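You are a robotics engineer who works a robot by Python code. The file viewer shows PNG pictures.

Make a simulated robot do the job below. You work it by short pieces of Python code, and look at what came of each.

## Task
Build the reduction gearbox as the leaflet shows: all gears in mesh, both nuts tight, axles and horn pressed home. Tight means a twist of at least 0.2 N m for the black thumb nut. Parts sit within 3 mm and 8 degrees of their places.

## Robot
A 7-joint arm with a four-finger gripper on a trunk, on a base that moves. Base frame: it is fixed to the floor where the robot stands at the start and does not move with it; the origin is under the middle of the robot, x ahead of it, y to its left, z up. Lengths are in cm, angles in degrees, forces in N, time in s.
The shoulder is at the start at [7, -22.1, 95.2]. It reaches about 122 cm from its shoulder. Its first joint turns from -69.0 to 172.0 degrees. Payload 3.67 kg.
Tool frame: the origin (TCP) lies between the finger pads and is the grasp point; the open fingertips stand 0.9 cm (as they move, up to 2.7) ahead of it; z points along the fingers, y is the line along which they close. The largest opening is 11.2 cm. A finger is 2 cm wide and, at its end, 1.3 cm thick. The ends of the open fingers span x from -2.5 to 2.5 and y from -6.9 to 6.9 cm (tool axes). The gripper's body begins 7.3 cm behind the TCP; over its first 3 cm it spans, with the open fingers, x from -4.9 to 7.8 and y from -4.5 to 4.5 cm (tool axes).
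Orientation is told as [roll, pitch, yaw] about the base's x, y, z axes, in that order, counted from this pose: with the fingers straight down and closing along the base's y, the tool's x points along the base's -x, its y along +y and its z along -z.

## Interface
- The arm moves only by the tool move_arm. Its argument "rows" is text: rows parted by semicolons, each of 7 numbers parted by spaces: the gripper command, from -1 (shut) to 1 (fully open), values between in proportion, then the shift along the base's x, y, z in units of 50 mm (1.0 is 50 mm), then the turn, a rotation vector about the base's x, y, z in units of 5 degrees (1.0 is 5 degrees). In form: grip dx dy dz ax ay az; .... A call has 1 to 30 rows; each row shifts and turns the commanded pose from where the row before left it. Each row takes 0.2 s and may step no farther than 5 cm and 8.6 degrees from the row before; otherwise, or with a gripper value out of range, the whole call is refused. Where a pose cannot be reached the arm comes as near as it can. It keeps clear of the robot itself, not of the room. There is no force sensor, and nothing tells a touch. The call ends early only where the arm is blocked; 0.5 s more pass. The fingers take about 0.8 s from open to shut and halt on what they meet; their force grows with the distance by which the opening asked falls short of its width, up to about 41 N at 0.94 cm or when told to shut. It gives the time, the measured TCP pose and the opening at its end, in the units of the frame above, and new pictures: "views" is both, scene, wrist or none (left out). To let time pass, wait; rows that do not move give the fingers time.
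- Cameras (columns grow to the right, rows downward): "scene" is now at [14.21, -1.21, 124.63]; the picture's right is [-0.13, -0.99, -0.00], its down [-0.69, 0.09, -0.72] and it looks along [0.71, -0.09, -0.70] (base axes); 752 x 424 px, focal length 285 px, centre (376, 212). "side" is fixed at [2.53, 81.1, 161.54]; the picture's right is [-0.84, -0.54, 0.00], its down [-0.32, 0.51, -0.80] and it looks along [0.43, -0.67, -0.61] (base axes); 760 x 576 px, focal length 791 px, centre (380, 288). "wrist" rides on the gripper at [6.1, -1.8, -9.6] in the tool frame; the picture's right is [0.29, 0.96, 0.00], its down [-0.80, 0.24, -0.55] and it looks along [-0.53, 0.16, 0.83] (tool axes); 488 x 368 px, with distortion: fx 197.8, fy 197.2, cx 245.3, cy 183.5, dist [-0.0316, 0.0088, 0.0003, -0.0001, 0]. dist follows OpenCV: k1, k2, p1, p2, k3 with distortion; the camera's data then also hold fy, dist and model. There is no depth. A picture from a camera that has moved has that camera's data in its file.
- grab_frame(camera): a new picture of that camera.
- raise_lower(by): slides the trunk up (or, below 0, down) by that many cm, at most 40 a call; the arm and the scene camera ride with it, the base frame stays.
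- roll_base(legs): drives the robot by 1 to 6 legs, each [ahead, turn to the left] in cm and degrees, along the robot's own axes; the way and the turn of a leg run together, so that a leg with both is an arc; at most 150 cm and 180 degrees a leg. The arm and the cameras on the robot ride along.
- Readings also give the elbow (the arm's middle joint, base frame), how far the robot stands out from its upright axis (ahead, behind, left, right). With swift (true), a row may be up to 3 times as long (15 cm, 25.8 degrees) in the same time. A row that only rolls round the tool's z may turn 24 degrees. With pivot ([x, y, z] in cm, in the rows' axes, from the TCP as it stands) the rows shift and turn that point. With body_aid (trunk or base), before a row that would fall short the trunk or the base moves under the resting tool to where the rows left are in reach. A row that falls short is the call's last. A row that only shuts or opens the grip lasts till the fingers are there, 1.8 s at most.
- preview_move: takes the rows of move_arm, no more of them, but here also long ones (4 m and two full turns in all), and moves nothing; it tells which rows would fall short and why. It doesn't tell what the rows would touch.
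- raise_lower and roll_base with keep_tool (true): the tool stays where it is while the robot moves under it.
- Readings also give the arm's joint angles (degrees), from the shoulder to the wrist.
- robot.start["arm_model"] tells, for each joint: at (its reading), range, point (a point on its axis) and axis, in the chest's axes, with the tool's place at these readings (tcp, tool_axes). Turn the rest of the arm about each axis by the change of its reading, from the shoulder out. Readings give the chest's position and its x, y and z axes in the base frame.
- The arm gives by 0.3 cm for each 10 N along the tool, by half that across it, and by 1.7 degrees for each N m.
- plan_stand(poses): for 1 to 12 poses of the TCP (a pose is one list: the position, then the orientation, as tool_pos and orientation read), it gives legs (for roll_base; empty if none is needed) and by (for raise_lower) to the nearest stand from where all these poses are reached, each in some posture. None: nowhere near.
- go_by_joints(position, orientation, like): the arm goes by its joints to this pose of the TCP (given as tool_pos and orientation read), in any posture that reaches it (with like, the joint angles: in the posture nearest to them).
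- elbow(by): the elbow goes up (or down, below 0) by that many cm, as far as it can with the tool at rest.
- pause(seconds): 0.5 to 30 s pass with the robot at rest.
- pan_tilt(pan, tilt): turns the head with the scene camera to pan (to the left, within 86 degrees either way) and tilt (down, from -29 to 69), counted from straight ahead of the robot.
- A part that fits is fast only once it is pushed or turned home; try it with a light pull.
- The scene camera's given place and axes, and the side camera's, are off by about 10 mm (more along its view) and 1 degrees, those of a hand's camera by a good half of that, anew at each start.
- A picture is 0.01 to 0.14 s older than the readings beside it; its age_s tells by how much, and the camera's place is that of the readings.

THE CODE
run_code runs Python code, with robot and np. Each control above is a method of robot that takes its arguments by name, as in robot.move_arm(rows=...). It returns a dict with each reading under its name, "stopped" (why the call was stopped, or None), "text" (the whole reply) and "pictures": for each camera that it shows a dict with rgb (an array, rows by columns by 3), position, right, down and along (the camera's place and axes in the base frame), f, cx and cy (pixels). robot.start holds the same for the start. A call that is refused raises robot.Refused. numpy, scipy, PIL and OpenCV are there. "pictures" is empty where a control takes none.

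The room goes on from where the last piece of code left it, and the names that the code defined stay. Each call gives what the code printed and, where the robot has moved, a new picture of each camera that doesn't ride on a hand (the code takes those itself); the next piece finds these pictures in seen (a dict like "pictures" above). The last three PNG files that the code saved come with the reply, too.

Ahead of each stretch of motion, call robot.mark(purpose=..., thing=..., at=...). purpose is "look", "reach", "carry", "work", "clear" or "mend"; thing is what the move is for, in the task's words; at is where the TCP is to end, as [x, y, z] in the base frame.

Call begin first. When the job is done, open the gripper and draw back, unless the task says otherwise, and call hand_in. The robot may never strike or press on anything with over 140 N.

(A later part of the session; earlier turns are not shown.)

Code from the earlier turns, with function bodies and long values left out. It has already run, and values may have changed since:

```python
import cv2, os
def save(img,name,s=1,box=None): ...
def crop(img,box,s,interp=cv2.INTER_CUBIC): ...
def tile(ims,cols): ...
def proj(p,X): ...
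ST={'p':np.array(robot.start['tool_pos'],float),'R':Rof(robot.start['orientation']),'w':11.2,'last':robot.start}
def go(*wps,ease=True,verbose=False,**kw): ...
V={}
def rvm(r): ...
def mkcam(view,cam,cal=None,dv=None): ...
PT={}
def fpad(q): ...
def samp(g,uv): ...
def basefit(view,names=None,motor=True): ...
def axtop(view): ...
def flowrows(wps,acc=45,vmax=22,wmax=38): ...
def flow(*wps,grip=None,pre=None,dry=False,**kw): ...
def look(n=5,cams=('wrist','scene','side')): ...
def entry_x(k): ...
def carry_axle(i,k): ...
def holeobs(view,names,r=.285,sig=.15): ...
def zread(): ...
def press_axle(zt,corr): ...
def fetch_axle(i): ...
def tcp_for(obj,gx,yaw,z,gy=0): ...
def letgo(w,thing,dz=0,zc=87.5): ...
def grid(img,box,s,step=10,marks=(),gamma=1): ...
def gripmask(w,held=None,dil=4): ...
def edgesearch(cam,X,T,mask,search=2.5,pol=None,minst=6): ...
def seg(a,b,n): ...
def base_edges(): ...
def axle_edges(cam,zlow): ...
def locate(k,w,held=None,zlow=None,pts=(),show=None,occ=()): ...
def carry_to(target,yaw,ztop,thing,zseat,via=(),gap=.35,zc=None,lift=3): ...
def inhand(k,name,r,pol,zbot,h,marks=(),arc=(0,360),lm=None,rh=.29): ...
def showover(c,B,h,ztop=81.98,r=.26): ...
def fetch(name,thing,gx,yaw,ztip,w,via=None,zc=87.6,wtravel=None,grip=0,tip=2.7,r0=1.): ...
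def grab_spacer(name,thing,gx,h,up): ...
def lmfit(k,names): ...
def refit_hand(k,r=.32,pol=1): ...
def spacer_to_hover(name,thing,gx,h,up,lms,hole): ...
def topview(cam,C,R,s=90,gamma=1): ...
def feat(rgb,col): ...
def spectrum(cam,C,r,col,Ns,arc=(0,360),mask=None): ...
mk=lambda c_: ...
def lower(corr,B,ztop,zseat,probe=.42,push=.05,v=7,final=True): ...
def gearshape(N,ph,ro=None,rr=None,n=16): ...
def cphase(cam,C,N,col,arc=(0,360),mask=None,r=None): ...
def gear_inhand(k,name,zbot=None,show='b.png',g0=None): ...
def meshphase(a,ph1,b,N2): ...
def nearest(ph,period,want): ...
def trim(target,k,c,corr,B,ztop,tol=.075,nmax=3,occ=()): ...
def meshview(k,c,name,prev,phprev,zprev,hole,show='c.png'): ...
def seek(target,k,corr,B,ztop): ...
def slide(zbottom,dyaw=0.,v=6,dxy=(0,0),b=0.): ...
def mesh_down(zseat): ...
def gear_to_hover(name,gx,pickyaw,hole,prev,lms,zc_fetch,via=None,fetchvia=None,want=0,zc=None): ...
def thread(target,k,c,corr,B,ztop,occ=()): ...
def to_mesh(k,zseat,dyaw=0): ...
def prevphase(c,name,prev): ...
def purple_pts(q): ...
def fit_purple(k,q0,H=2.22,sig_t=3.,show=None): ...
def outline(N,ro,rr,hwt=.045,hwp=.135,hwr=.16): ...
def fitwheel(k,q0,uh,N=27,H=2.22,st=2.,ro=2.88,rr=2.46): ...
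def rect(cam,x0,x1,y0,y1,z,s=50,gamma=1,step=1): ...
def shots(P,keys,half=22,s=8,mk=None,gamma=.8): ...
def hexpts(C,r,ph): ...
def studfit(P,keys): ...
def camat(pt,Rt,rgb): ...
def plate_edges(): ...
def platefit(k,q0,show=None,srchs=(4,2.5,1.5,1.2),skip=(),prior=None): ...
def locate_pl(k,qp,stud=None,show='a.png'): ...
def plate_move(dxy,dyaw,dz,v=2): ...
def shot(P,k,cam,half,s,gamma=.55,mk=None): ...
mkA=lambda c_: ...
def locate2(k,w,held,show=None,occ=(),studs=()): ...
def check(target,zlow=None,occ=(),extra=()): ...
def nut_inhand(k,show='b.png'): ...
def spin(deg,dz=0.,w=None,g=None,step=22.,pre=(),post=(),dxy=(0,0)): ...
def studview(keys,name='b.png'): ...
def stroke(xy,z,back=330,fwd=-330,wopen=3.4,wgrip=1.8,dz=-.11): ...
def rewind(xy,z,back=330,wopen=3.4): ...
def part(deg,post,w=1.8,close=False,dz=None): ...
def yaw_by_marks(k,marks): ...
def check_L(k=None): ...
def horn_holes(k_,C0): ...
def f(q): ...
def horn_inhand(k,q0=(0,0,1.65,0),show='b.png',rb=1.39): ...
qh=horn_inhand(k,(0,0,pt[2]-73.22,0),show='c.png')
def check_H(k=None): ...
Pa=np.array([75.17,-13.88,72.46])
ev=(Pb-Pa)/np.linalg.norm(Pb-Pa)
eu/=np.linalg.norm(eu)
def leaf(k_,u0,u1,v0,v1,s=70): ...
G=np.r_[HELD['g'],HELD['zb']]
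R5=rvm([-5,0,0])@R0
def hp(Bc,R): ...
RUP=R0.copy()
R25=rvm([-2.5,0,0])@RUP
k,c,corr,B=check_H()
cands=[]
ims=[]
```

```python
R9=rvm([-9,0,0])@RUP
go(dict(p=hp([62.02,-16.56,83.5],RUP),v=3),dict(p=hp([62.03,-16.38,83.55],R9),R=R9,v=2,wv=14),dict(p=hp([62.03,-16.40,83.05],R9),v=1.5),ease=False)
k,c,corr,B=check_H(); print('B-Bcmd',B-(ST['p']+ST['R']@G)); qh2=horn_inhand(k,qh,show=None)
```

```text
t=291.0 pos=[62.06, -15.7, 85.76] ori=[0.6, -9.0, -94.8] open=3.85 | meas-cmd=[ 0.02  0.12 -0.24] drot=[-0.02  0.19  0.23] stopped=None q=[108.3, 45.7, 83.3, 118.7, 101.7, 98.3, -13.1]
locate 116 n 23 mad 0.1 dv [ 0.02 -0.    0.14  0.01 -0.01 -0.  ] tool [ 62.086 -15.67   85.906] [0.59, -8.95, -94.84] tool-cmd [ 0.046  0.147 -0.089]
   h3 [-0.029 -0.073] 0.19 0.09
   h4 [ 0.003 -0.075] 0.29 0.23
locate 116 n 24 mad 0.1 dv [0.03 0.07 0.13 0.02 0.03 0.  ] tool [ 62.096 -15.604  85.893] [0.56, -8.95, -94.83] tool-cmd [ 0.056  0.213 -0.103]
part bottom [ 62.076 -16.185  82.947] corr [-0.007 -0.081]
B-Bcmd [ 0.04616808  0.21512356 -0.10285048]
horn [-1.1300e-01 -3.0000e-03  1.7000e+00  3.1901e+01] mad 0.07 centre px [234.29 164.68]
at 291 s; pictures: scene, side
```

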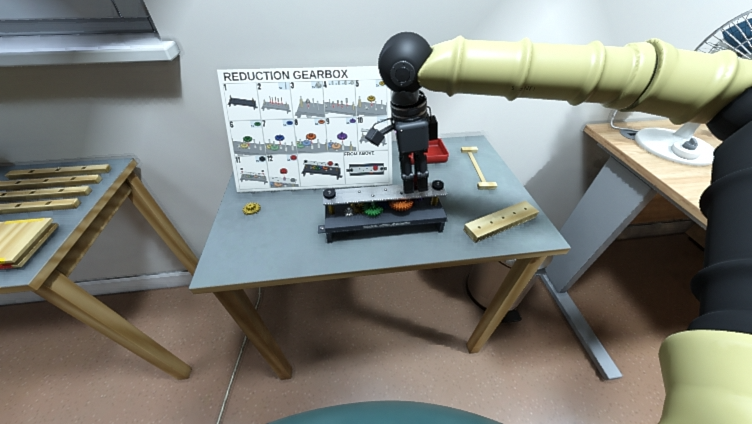

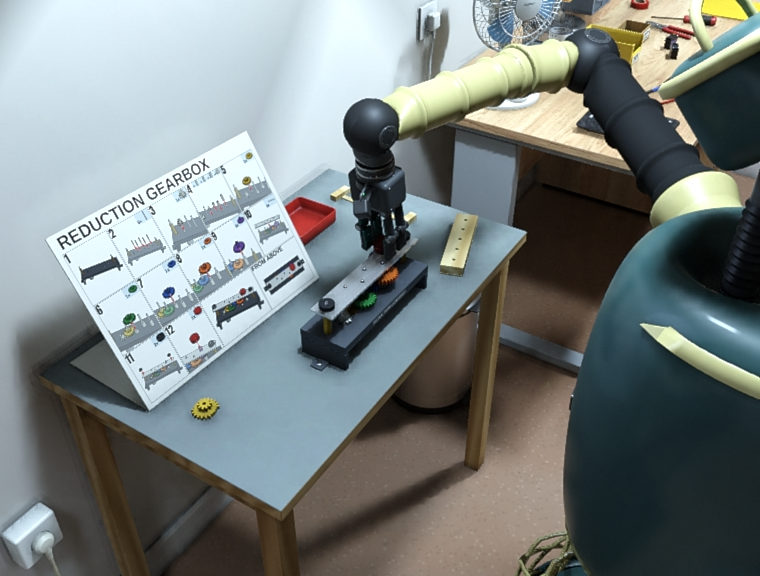

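```python
robot.mark(purpose='work',thing='horn',at=[62.08,-16.07,85.2])
go(dict(p=hp([62.03,-16.42,82.95],RUP),R=RUP,v=2,wv=11),dict(p=hp([62.02,-16.42,82.3],RUP),v=2),ease=False)
k,c,corr,B=check_H(); print('B-Bcmd',B-(ST['p']+ST['R']@G)); qh2=horn_inhand(k,qh,show=None)
```

```text
t=292.9 pos=[62.04, -16.12, 85.25] ori=[-0.1, -0.1, -94.9] open=3.85 | meas-cmd=[ 0.01  0.19 -0.05] drot=[-0.09  0.11  0.1 ] stopped=None q=[106.5, 50.2, 85.2, 119.8, 103.0, 91.7, -15.8]
locate 117 n 27 mad 0.09 dv [ 0.04  0.    0.09  0.02 -0.01 -0.01] tool [ 62.052 -16.17   85.313] [-0.02, -0.06, -94.84] tool-cmd [0.022 0.136 0.013]
   h3 [-0.004 -0.047] 0.17 0.1
   h4 [-0.005 -0.033] 0.19 0.06
locate 117 n 27 mad 0.1 dv [ 0.05  0.04  0.09  0.02 -0.    0.  ] tool [ 62.055 -16.13   85.313] [-0.03, -0.06, -94.83] tool-cmd [0.025 0.176 0.013]
part bottom [ 62.043 -16.247  82.313] corr [ 0.026 -0.018]
B-Bcmd [0.02331147 0.17266051 0.01301495]
horn [-0.123 -0.     1.715 32.007] mad 0.07 centre px [234.3  164.72]
at 293 s; pictures: scene, side
```

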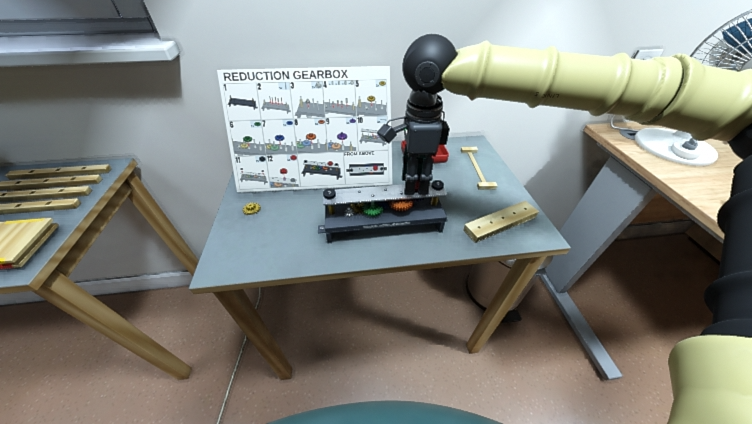

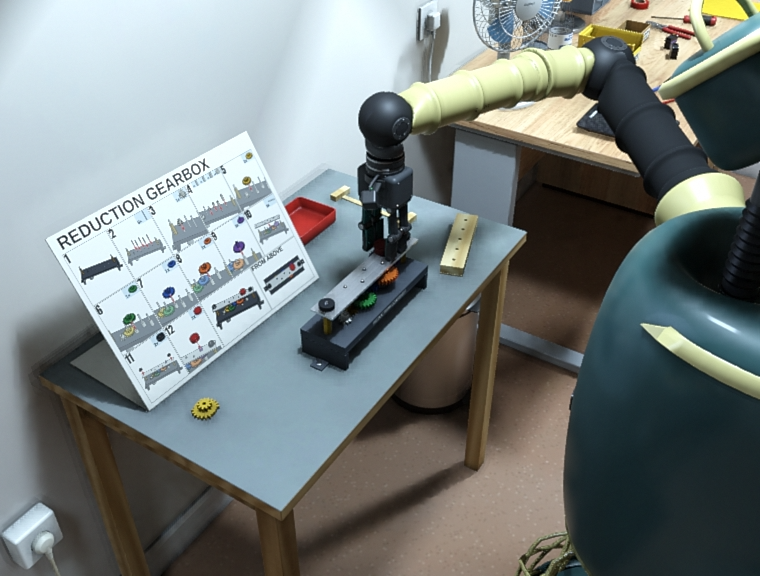

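```python
go(dict(p=hp([62.02,-16.43,81.2],RUP),v=2.2),ease=False)
k,c,corr,B=check_H(); print('B-Bcmd',B-(ST['p']+ST['R']@G)); qh2=horn_inhand(k,qh,show=None)
save(tile([crop(V[k]['side']['rgb'],(355,215,425,285),10),crop(V[k]['scene']['rgb'],(385,155,455,225),10)],2),'b.png')
```

```text
t=293.6 pos=[61.96, -16.14, 85.1] ori=[0.5, -0.2, -95.0] open=3.85 | meas-cmd=[-0.07  0.18  0.9 ] drot=[-0.24 -0.48  0.  ] stopped=None q=[106.5, 50.3, 85.0, 120.0, 102.5, 91.4, -15.6]
locate 118 n 29 mad 0.1 dv [-0.01 -0.    0.18  0.02  0.01 -0.01] tool [ 61.982 -16.204  85.283] [0.49, -0.05, -94.95] tool-cmd [-0.048  0.112  1.083]
   h3 [-0.01  -0.073] 0.17 0.1
   h4 [-0.027 -0.062] 0.19 0.1
locate 118 n 29 mad 0.1 dv [0.   0.07 0.18 0.02 0.05 0.01] tool [ 61.993 -16.139  85.283] [0.45, -0.04, -94.92] tool-cmd [-0.037  0.177  1.083]
part bottom [ 62.006 -16.257  82.283] corr [ 0.063 -0.008]
B-Bcmd [-0.01407666  0.17250402  1.08283126]
horn [-1.1900e-01 -1.0000e-03  1.7080e+00  3.2021e+01] mad 0.07 centre px [234.31 164.71]
at 294 s; pictures: scene, side, b.png
```

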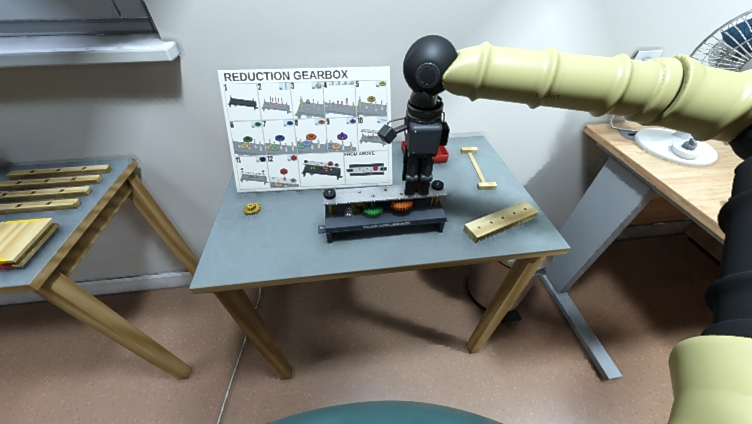

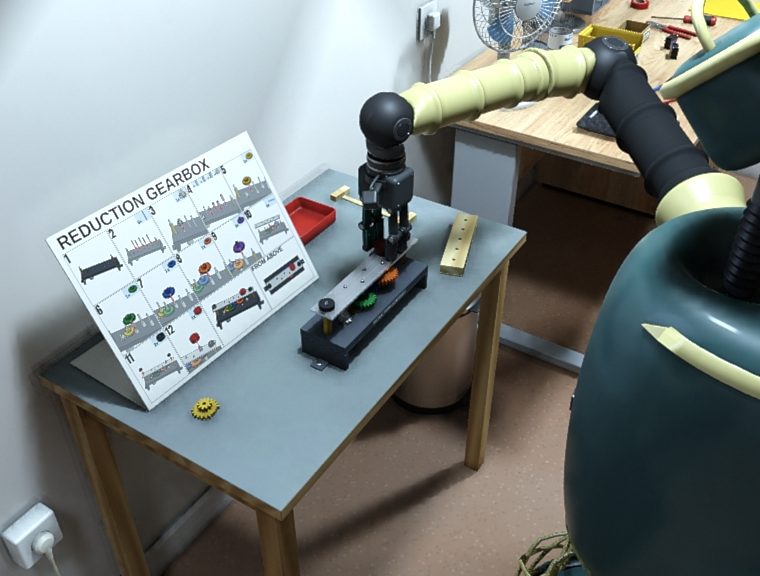

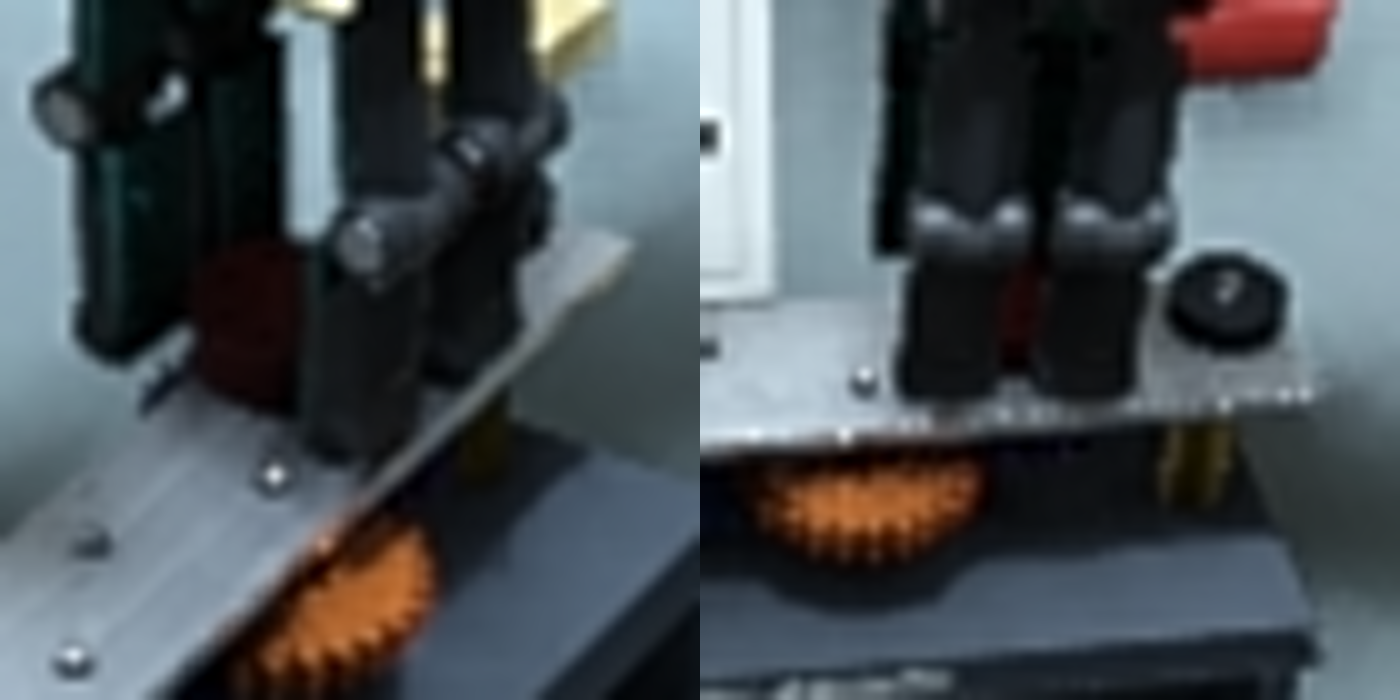

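```python
go(dict(p=hp([62.02,-16.43,83.27],RUP),v=3.5),ease=False)
k,c,corr,B=check_H(); print('B-Bcmd',B-(ST['p']+ST['R']@G)); qh2=horn_inhand(k,qh,show=None)
def pw(k_,z): 
    c_=mkcam(k_,'wrist'); return proj(c_,np.array([*PT['h5'][:2],z])+gearshape(27,3.65))
save(tile([grid(V[k_]['wrist']['rgb'],(240,105,300,165),10,gamma=.5,marks=[pw(k_,81.0)]) for k_ in('117','118',k)]+[grid(V[k_]['wrist']['rgb'],(240,105,300,165),10,gamma=.5) for k_ in('117','118',k)],3),'a.png')
save(tile([grid(V[k_]['side']['rgb'],(355,235,425,295),9,gamma=.6) for k_ in('117','118',k)]+[grid(V[k_]['scene']['rgb'],(385,165,455,225),9,gamma=.6) for k_ in('117','118',k)],3),'b.png')
```

```text
t=294.6 pos=[61.93, -16.27, 85.99] ori=[0.0, -0.1, -95.0] open=3.85 | meas-cmd=[-0.1   0.05 -0.28] drot=[-0.1   0.01  0.  ] stopped=None q=[106.5, 50.2, 86.1, 119.7, 103.5, 92.5, -15.8]
locate 119 n 28 mad 0.1 dv [-0.03 -0.    0.11  0.01  0.01  0.01] tool [ 61.953 -16.247  86.12 ] [0.02, -0.01, -94.92] tool-cmd [-0.077  0.068 -0.15 ]
   h3 [-0.014 -0.097] 0.17 0.08
   h4 [-0.019 -0.081] 0.19 0.11
locate 119 n 27 mad 0.11 dv [-0.02  0.09  0.11  0.02  0.05  0.03] tool [ 61.962 -16.161  86.121] [-0.02, -0.01, -94.91] tool-cmd [-0.068  0.155 -0.149]
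part bottom [ 61.952 -16.275  83.121] corr [0.117 0.01 ]
B-Bcmd [-0.06848898  0.15464929 -0.14939822]
horn [-1.1100e-01 -1.0000e-03  1.7010e+00  3.2065e+01] mad 0.05 centre px [234.34 164.66]
at 295 s; pictures: scene, side, a.png, b.png
```

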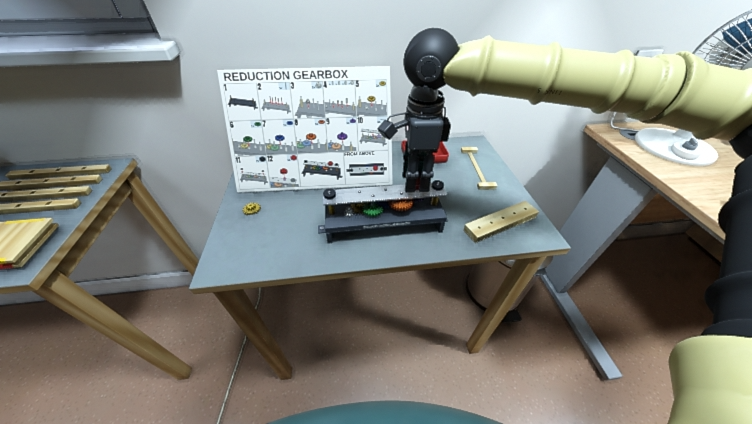

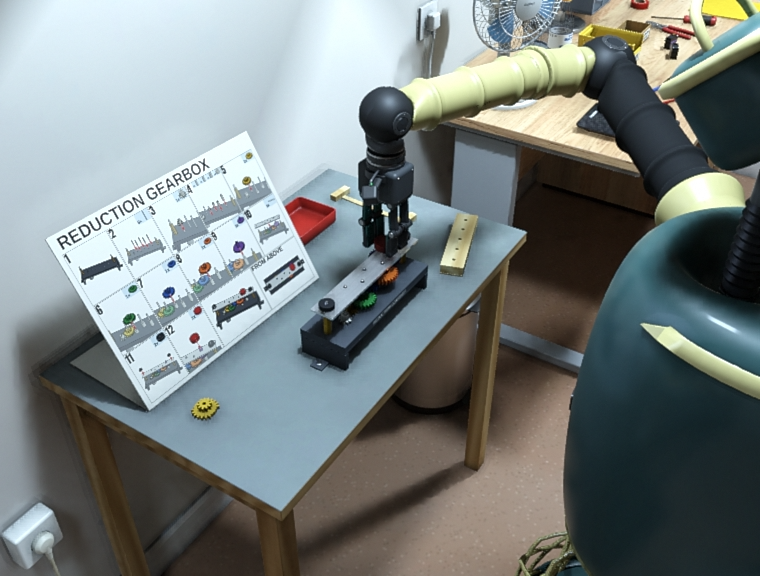

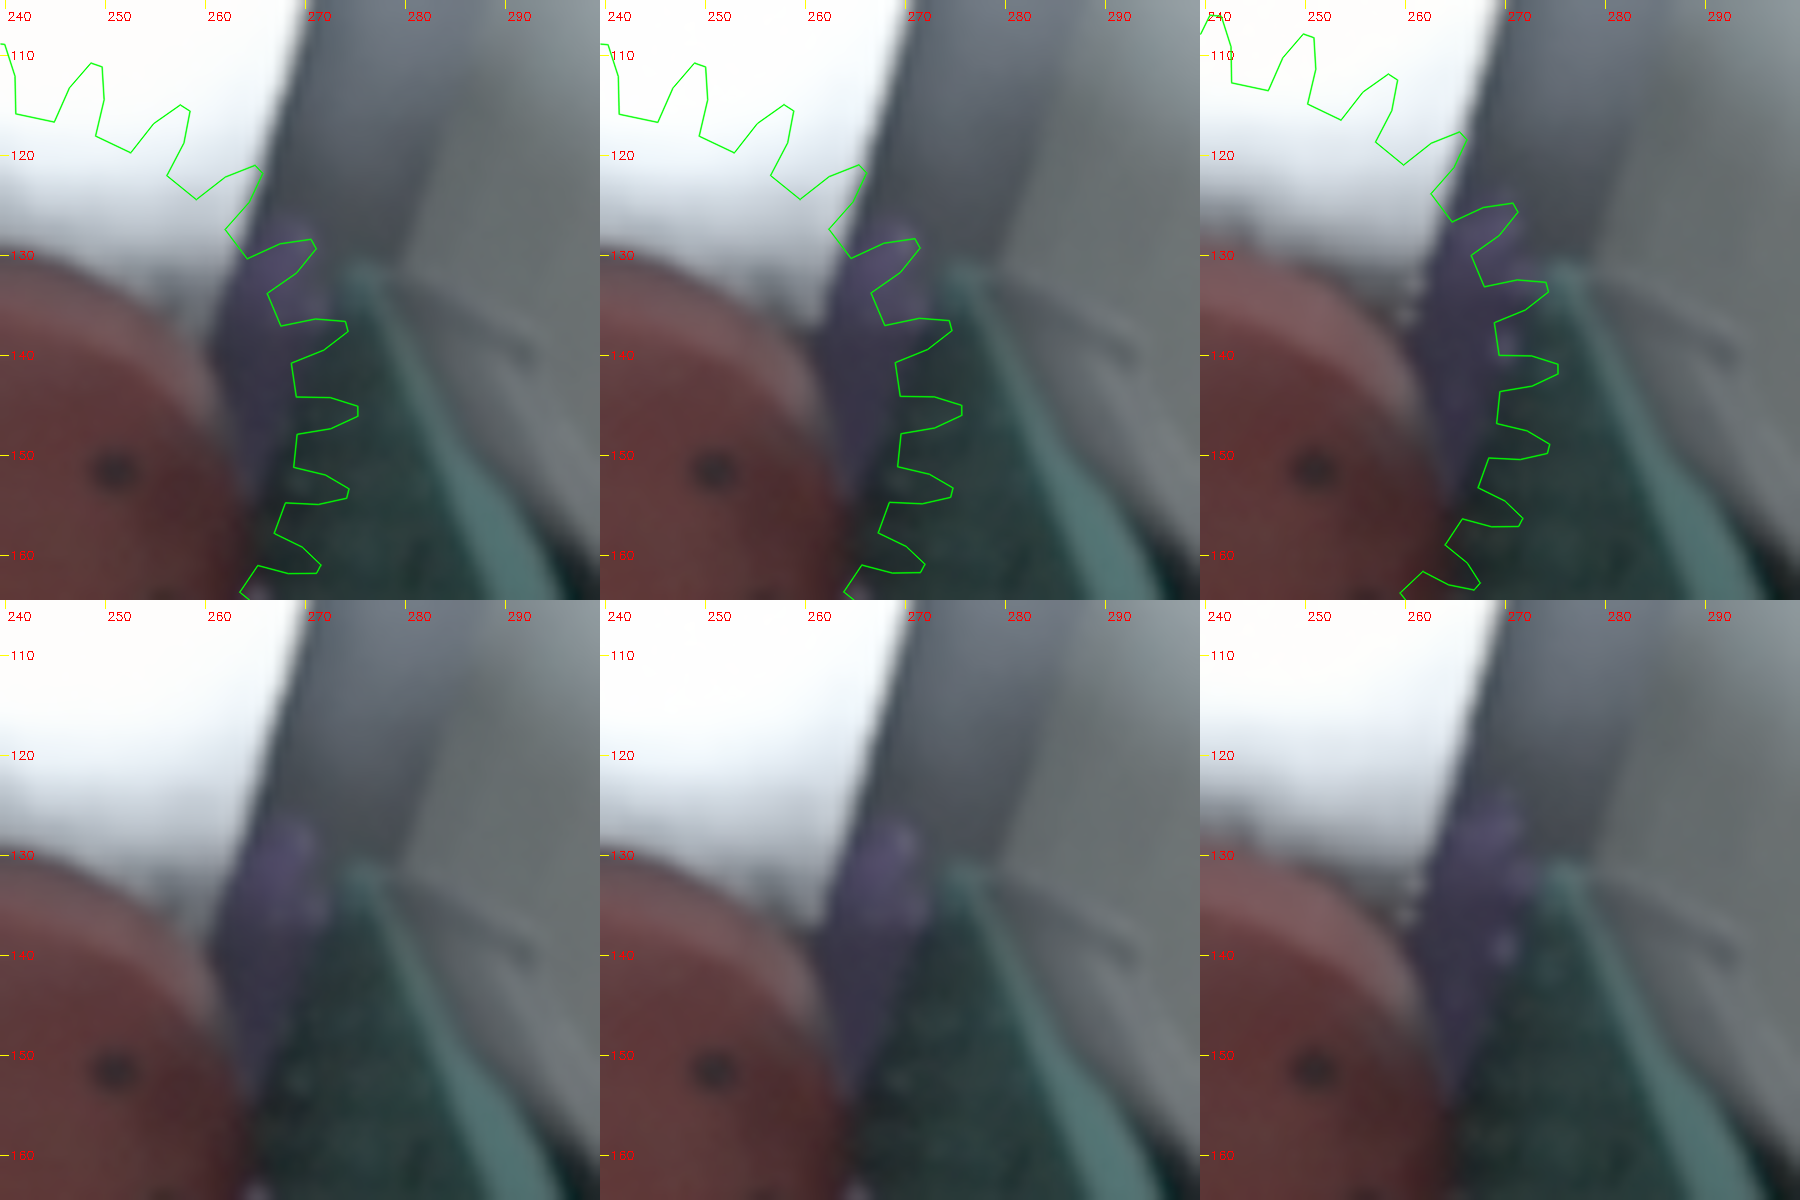

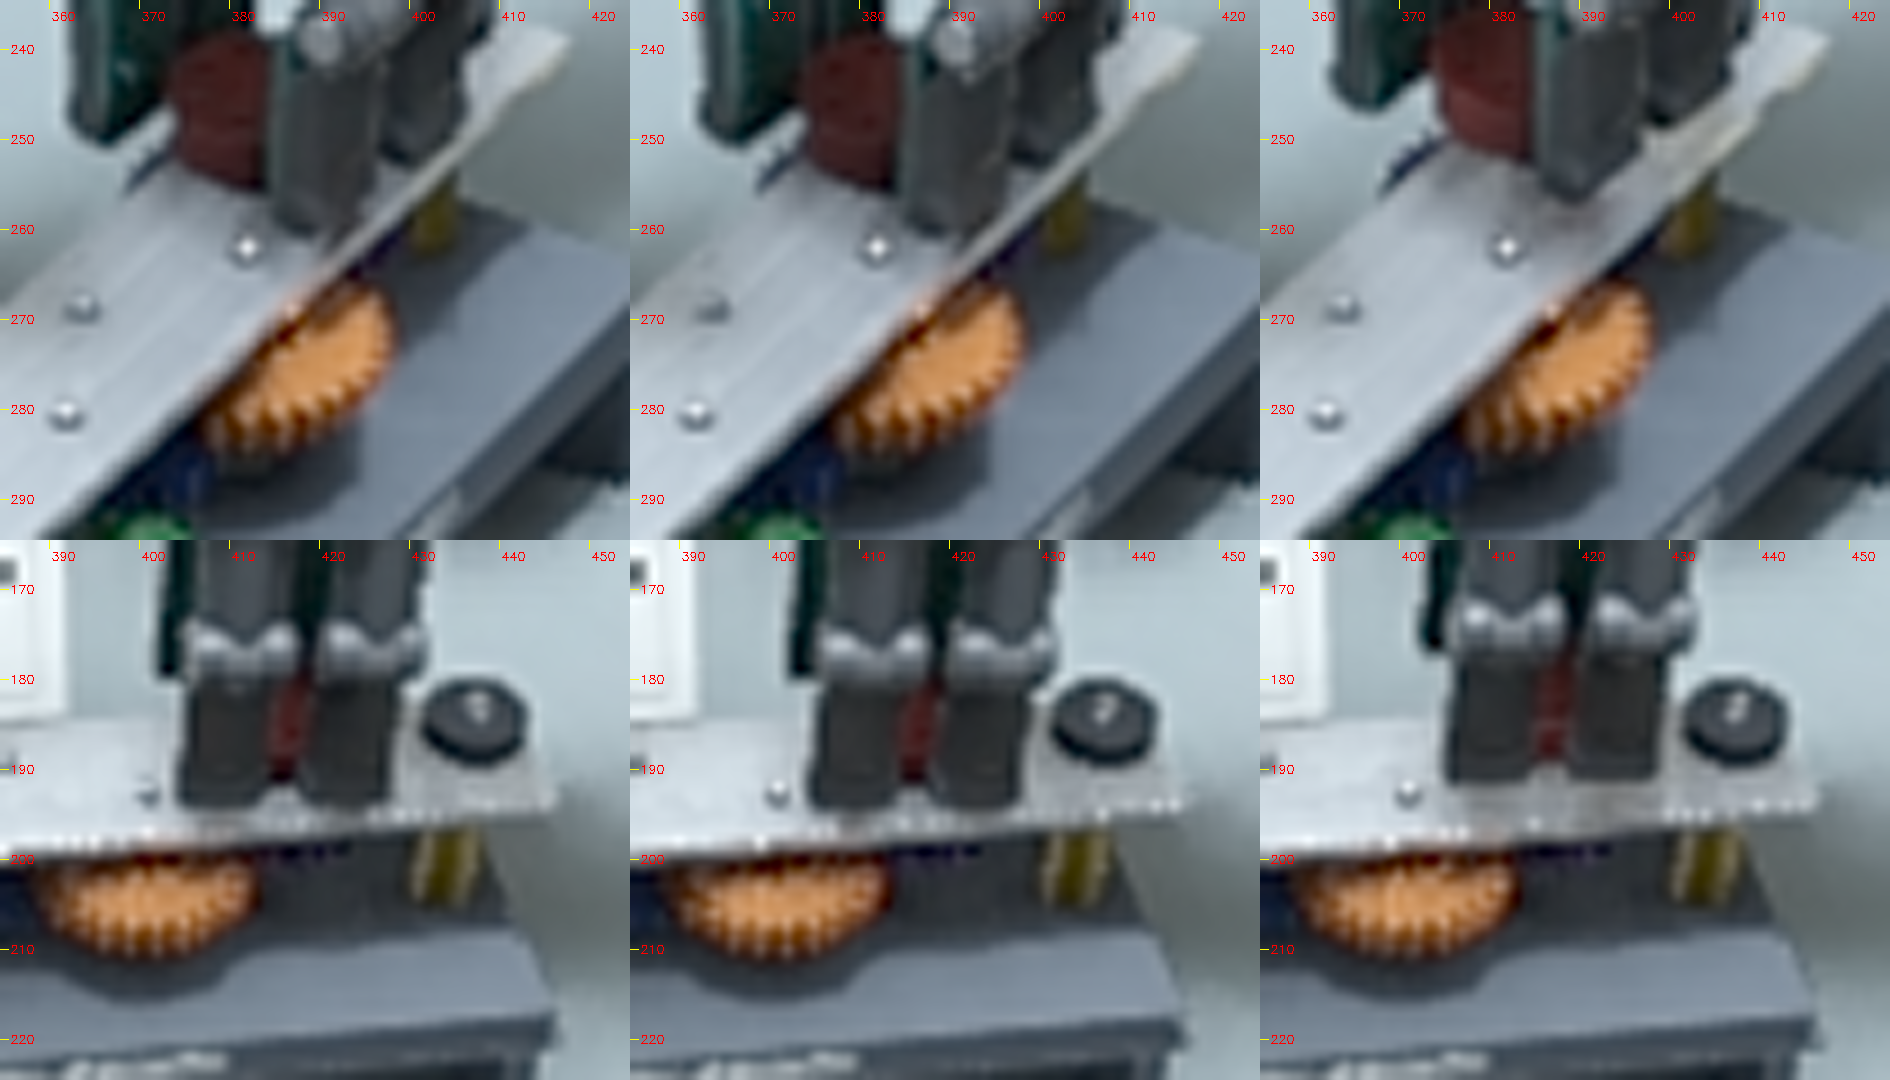

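```python
go(dict(p=hp([62.06,-16.42,82.4],RUP),v=2.5),ease=False)
give=zread()-ST['p'][2]; print('give',give)
if give<.15:
    go(dict(p=hp([62.06,-16.42,80.7],RUP),v=2.5),ease=False)
k,c,corr,B=check_H(); print('B-Bcmd',B-(ST['p']+ST['R']@G)); qh2=horn_inhand(k,qh,show=None)
save(tile([grid(V[k_]['side']['rgb'],(355,235,425,295),9,gamma=.6) for k_ in('118',k)]+[grid(V[k_]['scene']['rgb'],(385,165,455,225),9,gamma=.6) for k_ in('118',k)],2),'b.png')
```

```text
t=295.3 pos=[62.04, -16.26, 85.2] ori=[0.0, -0.1, -95.0] open=3.85 | meas-cmd=[-0.03  0.05 -0.2 ] drot=[-0.1   0.01  0.  ] stopped=None q=[106.1, 50.3, 85.6, 119.8, 102.9, 91.9, -15.8]
give -0.20000000000000284
t=296.3 pos=[61.91, -16.15, 85.12] ori=[0.4, -0.3, -94.8] open=3.85 | meas-cmd=[-0.16  0.16  1.42] drot=[-0.33 -0.37  0.2 ] stopped=None q=[106.1, 50.1, 85.2, 119.8, 102.5, 91.8, -15.6]
locate 120 n 27 mad 0.08 dv [ 0.   -0.    0.08  0.01  0.   -0.01] tool [ 61.985 -16.168  85.262] [0.38, -0.25, -94.86] tool-cmd [-0.085  0.137  1.562]
   h3 [-0.027 -0.074] 0.17 0.1
   h4 [-0.034 -0.065] 0.19 0.1
locate 120 n 28 mad 0.1 dv [0.02 0.07 0.08 0.02 0.07 0.  ] tool [ 62.001 -16.102  85.26 ] [0.31, -0.25, -94.85] tool-cmd [-0.069  0.204  1.56 ]
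part bottom [ 62.006 -16.231  82.261] corr [ 0.063 -0.035]
B-Bcmd [-0.05394239  0.1893009   1.56051404]
horn [-1.0800e-01 -8.0000e-03  1.6740e+00  3.2144e+01] mad 0.04 centre px [234.21 164.78]
at 297 s; pictures: scene, side, b.png
```

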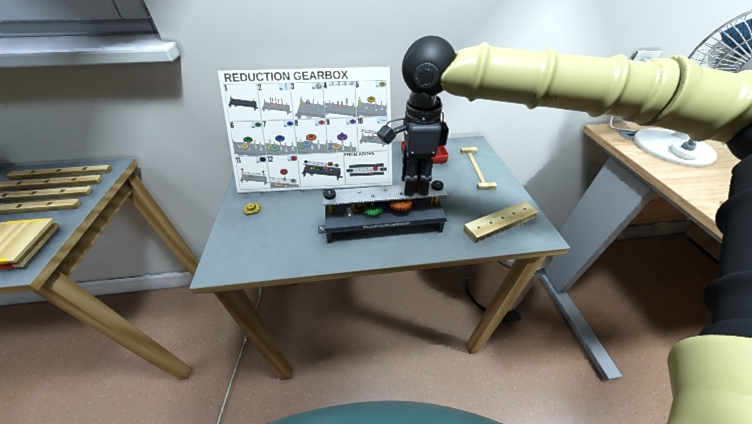

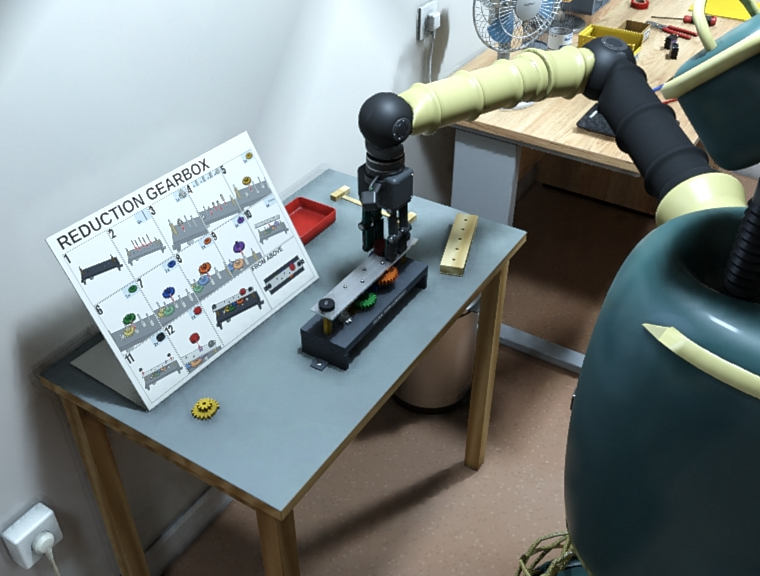

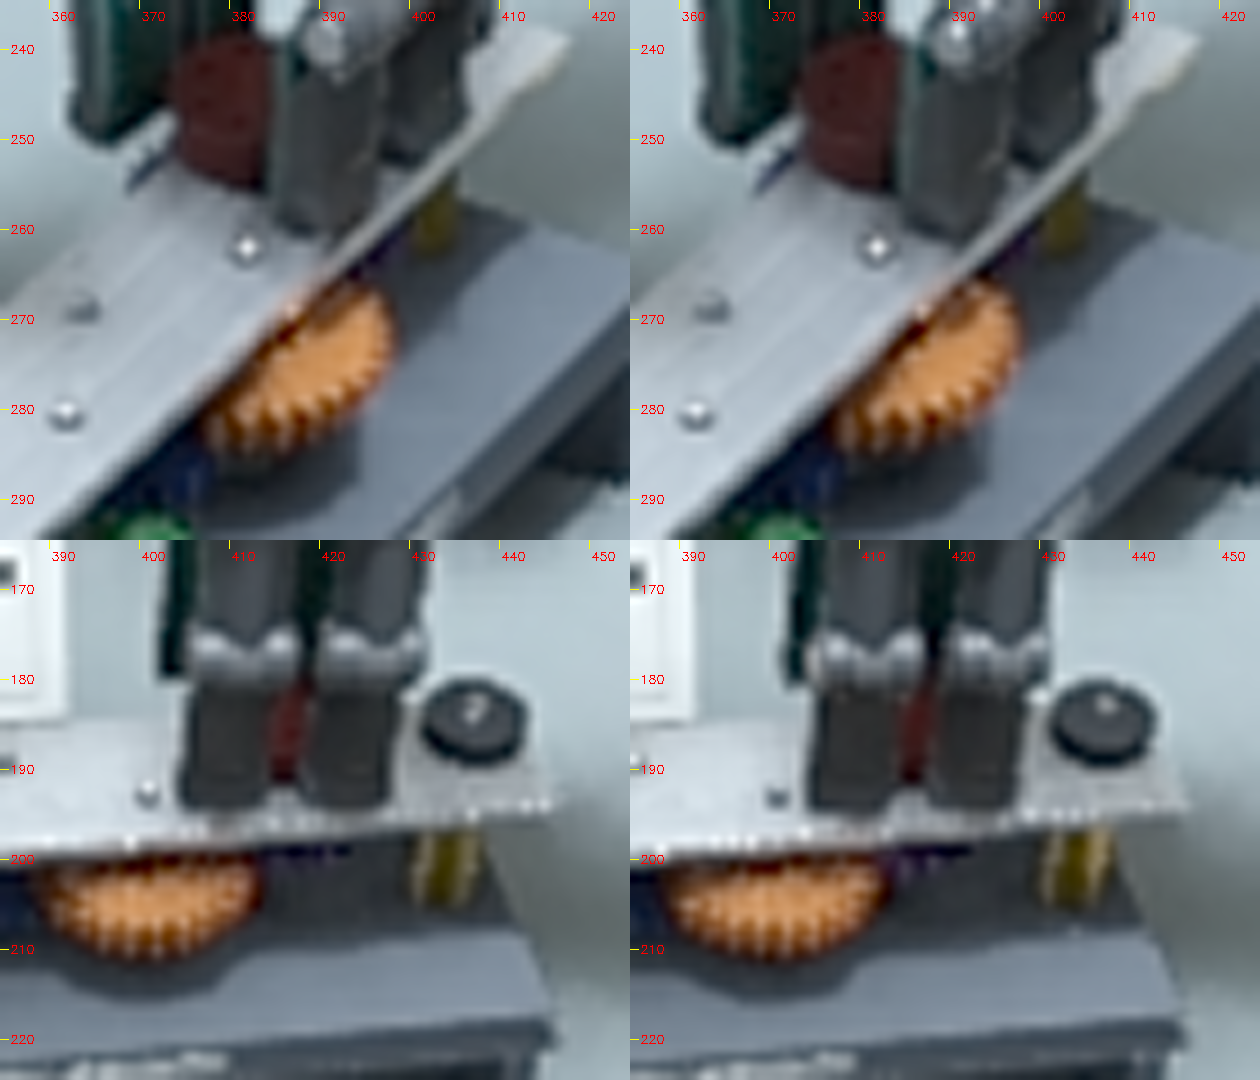

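```python
kp=k
go(dict(p=hp([62.04,-16.43,82.72],RUP),v=3),ease=False)
k,c,corr,B=check_H(look(12)); print('B-Bcmd',B-(ST['p']+ST['R']@G)); qh2=horn_inhand(k,qh,show=None)
save(tile([grid(V[k_]['wrist']['rgb'],(250,115,290,155),11,gamma=.45,marks=[pw(k_,81.0)]) for k_ in('117',kp,k,'119')]+[grid(V[k_]['wrist']['rgb'],(250,115,290,155),11,gamma=.45) for k_ in('117',kp,k,'119')],4),'a.png')
save(tile([grid(V[k_]['side']['rgb'],(360,240,404,274),10,gamma=.6) for k_ in('117',kp,k,'119')]+[grid(V[k_]['scene']['rgb'],(395,180,439,214),10,gamma=.5) for k_ in('117',kp,k,'119')],4),'b.png')
```

```text
t=297.8 pos=[61.83, -16.18, 85.41] ori=[0.1, 0.0, -94.9] open=3.85 | meas-cmd=[-0.22  0.14 -0.31] drot=[-0.01 -0.1   0.1 ] stopped=None q=[106.7, 50.3, 85.2, 119.9, 103.1, 91.7, -15.7]
locate 121 n 25 mad 0.09 dv [ 0.08 -0.    0.04  0.01 -0.02 -0.01] tool [ 61.981 -16.233  85.469] [0.18, 0.01, -94.89] tool-cmd [-0.069  0.082 -0.251]
   h3 [-0.025 -0.084] 0.17 0.08
   h4 [-0.035 -0.067] 0.19 0.08
locate 121 n 28 mad 0.1 dv [0.1  0.07 0.04 0.02 0.04 0.01] tool [ 61.998 -16.159  85.475] [0.11, 0.01, -94.87] tool-cmd [-0.052  0.156 -0.245]
part bottom [ 61.994 -16.274  82.475] corr [0.075 0.008]
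B-Bcmd [-0.045831    0.1562484  -0.24528589]
horn [-1.1300e-01 -7.0000e-03  1.6780e+00  3.2167e+01] mad 0.05 centre px [234.22 164.82]
at 298 s; pictures: scene, side, a.png, b.png
```

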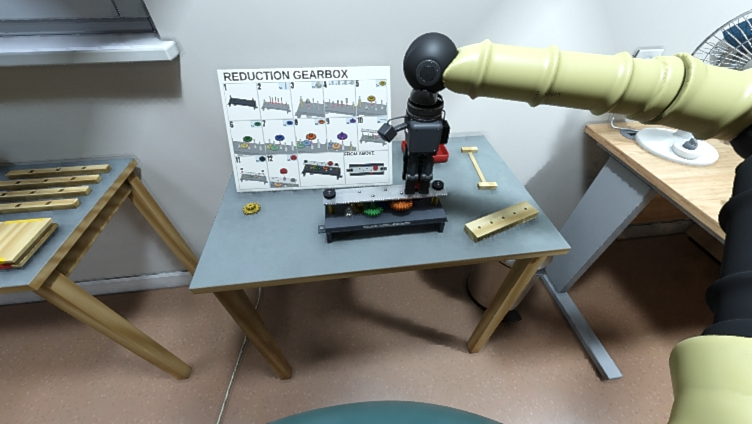

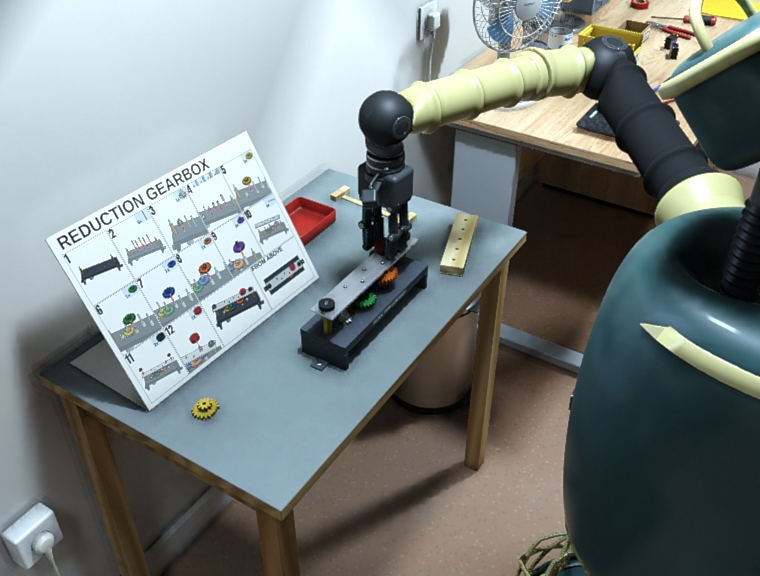

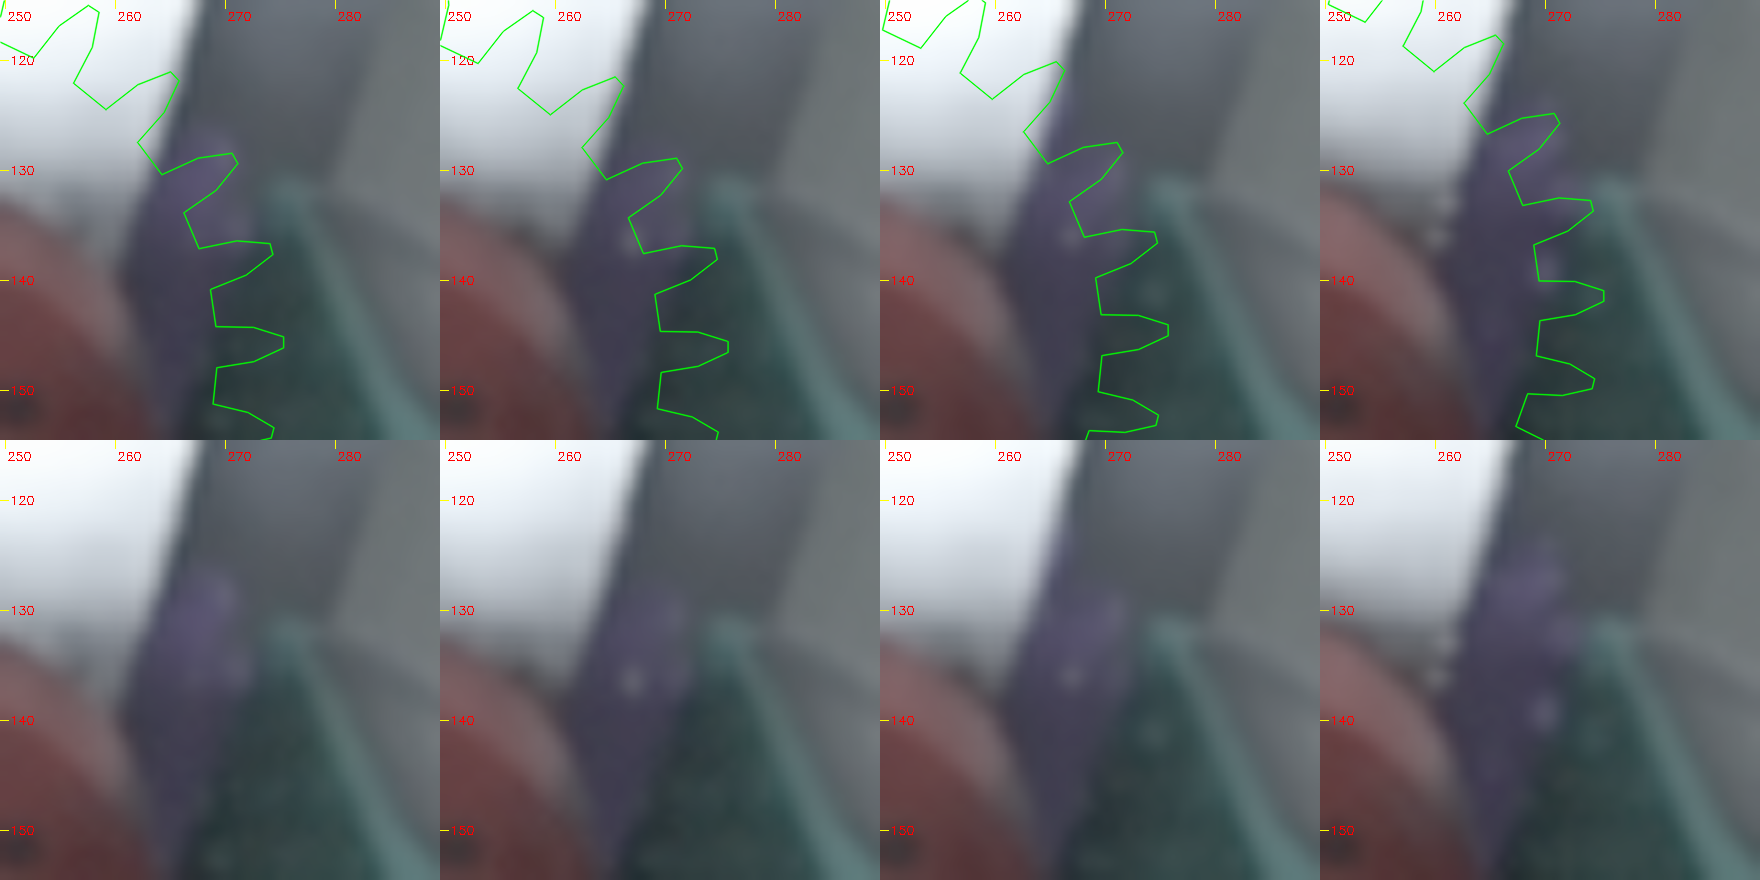

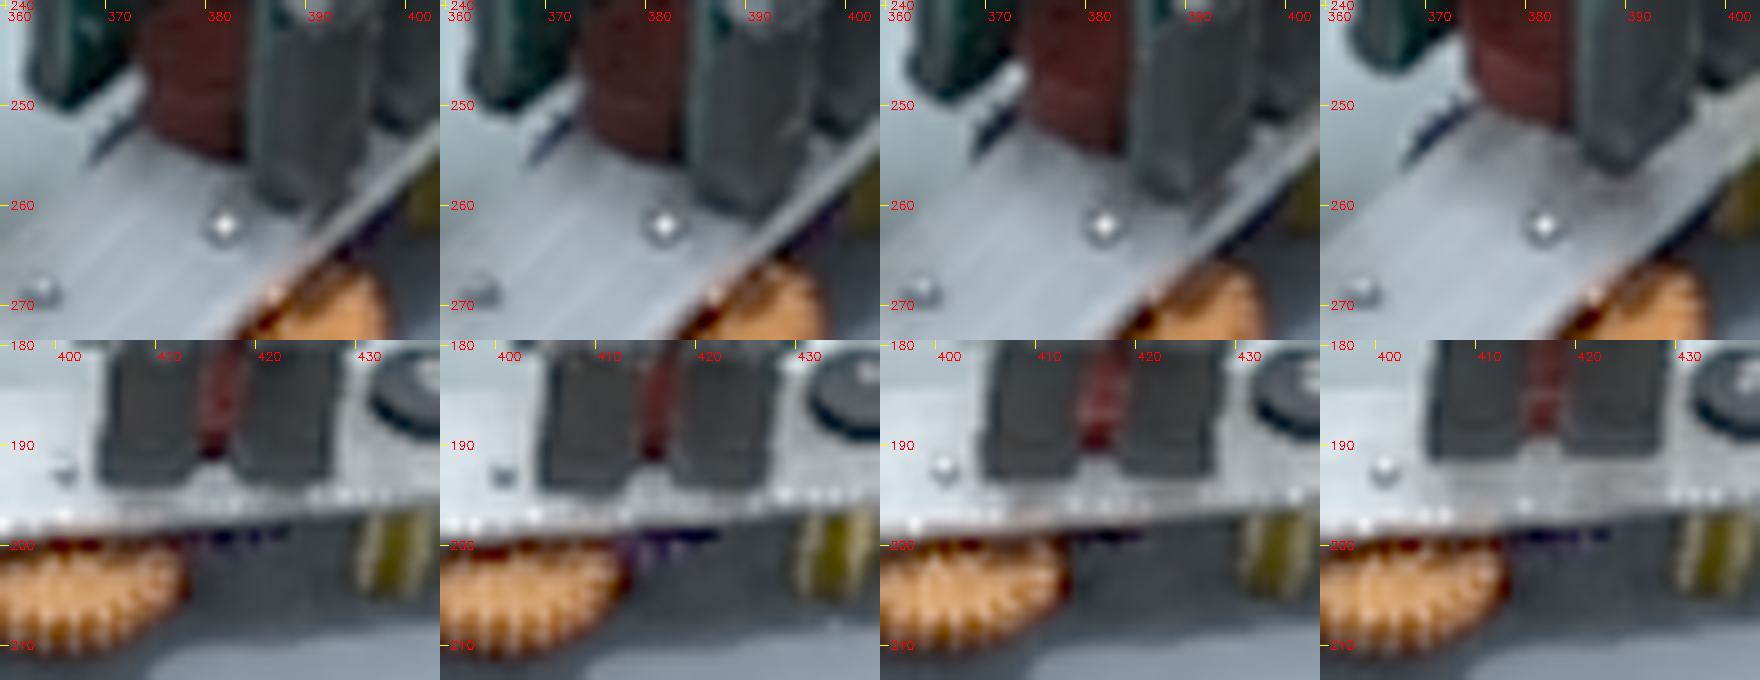

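```python
kp=k
go(dict(p=hp([62.04,-16.43,82.9],RUP),v=1.5),ease=False)
k,c,corr,B=check_H(look(12)); print('B-Bcmd',B-(ST['p']+ST['R']@G)); qh2=horn_inhand(k,qh,show=None)
save(tile([grid(V[k_]['wrist']['rgb'],(250,115,290,155),11,gamma=.45,marks=[pw(k_,81.0)]) for k_ in('120',kp,k,'119')]+[grid(V[k_]['wrist']['rgb'],(250,115,290,155),11,gamma=.45) for k_ in('120',kp,k,'119')],4),'a.png')
save(tile([grid(V[k_]['side']['rgb'],(360,240,404,274),10,gamma=.6) for k_ in('120',kp,k,'119')]+[grid(V[k_]['scene']['rgb'],(395,180,439,214),10,gamma=.5) for k_ in('120',kp,k,'119')],4),'b.png')
```

```text
t=298.2 pos=[61.82, -16.25, 85.62] ori=[0.0, 0.0, -94.9] open=3.85 | meas-cmd=[-0.23  0.07 -0.28] drot=[0.  0.  0.1] stopped=None q=[106.8, 50.2, 85.3, 119.7, 103.4, 91.9, -15.9]
locate 122 n 27 mad 0.09 dv [ 0.1  -0.    0.06  0.01 -0.02 -0.01] tool [ 62.008 -16.231  85.719] [0.02, 0.1, -94.88] tool-cmd [-0.042  0.084 -0.181]
   h3 [-0.028 -0.071] 0.17 0.06
   h4 [-0.027 -0.047] 0.19 0.09
locate 122 n 27 mad 0.1 dv [0.11 0.06 0.07 0.02 0.03 0.  ] tool [ 62.024 -16.173  85.729] [-0.04, 0.1, -94.87] tool-cmd [-0.026  0.143 -0.171]
part bottom [ 62.013 -16.282  82.729] corr [0.056 0.016]
B-Bcmd [-0.02701303  0.14814353 -0.1708688 ]
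horn [-1.0800e-01 -7.0000e-03  1.6710e+00  3.2129e+01] mad 0.05 centre px [234.22 164.82]
at 298 s; pictures: scene, side, a.png, b.png
```

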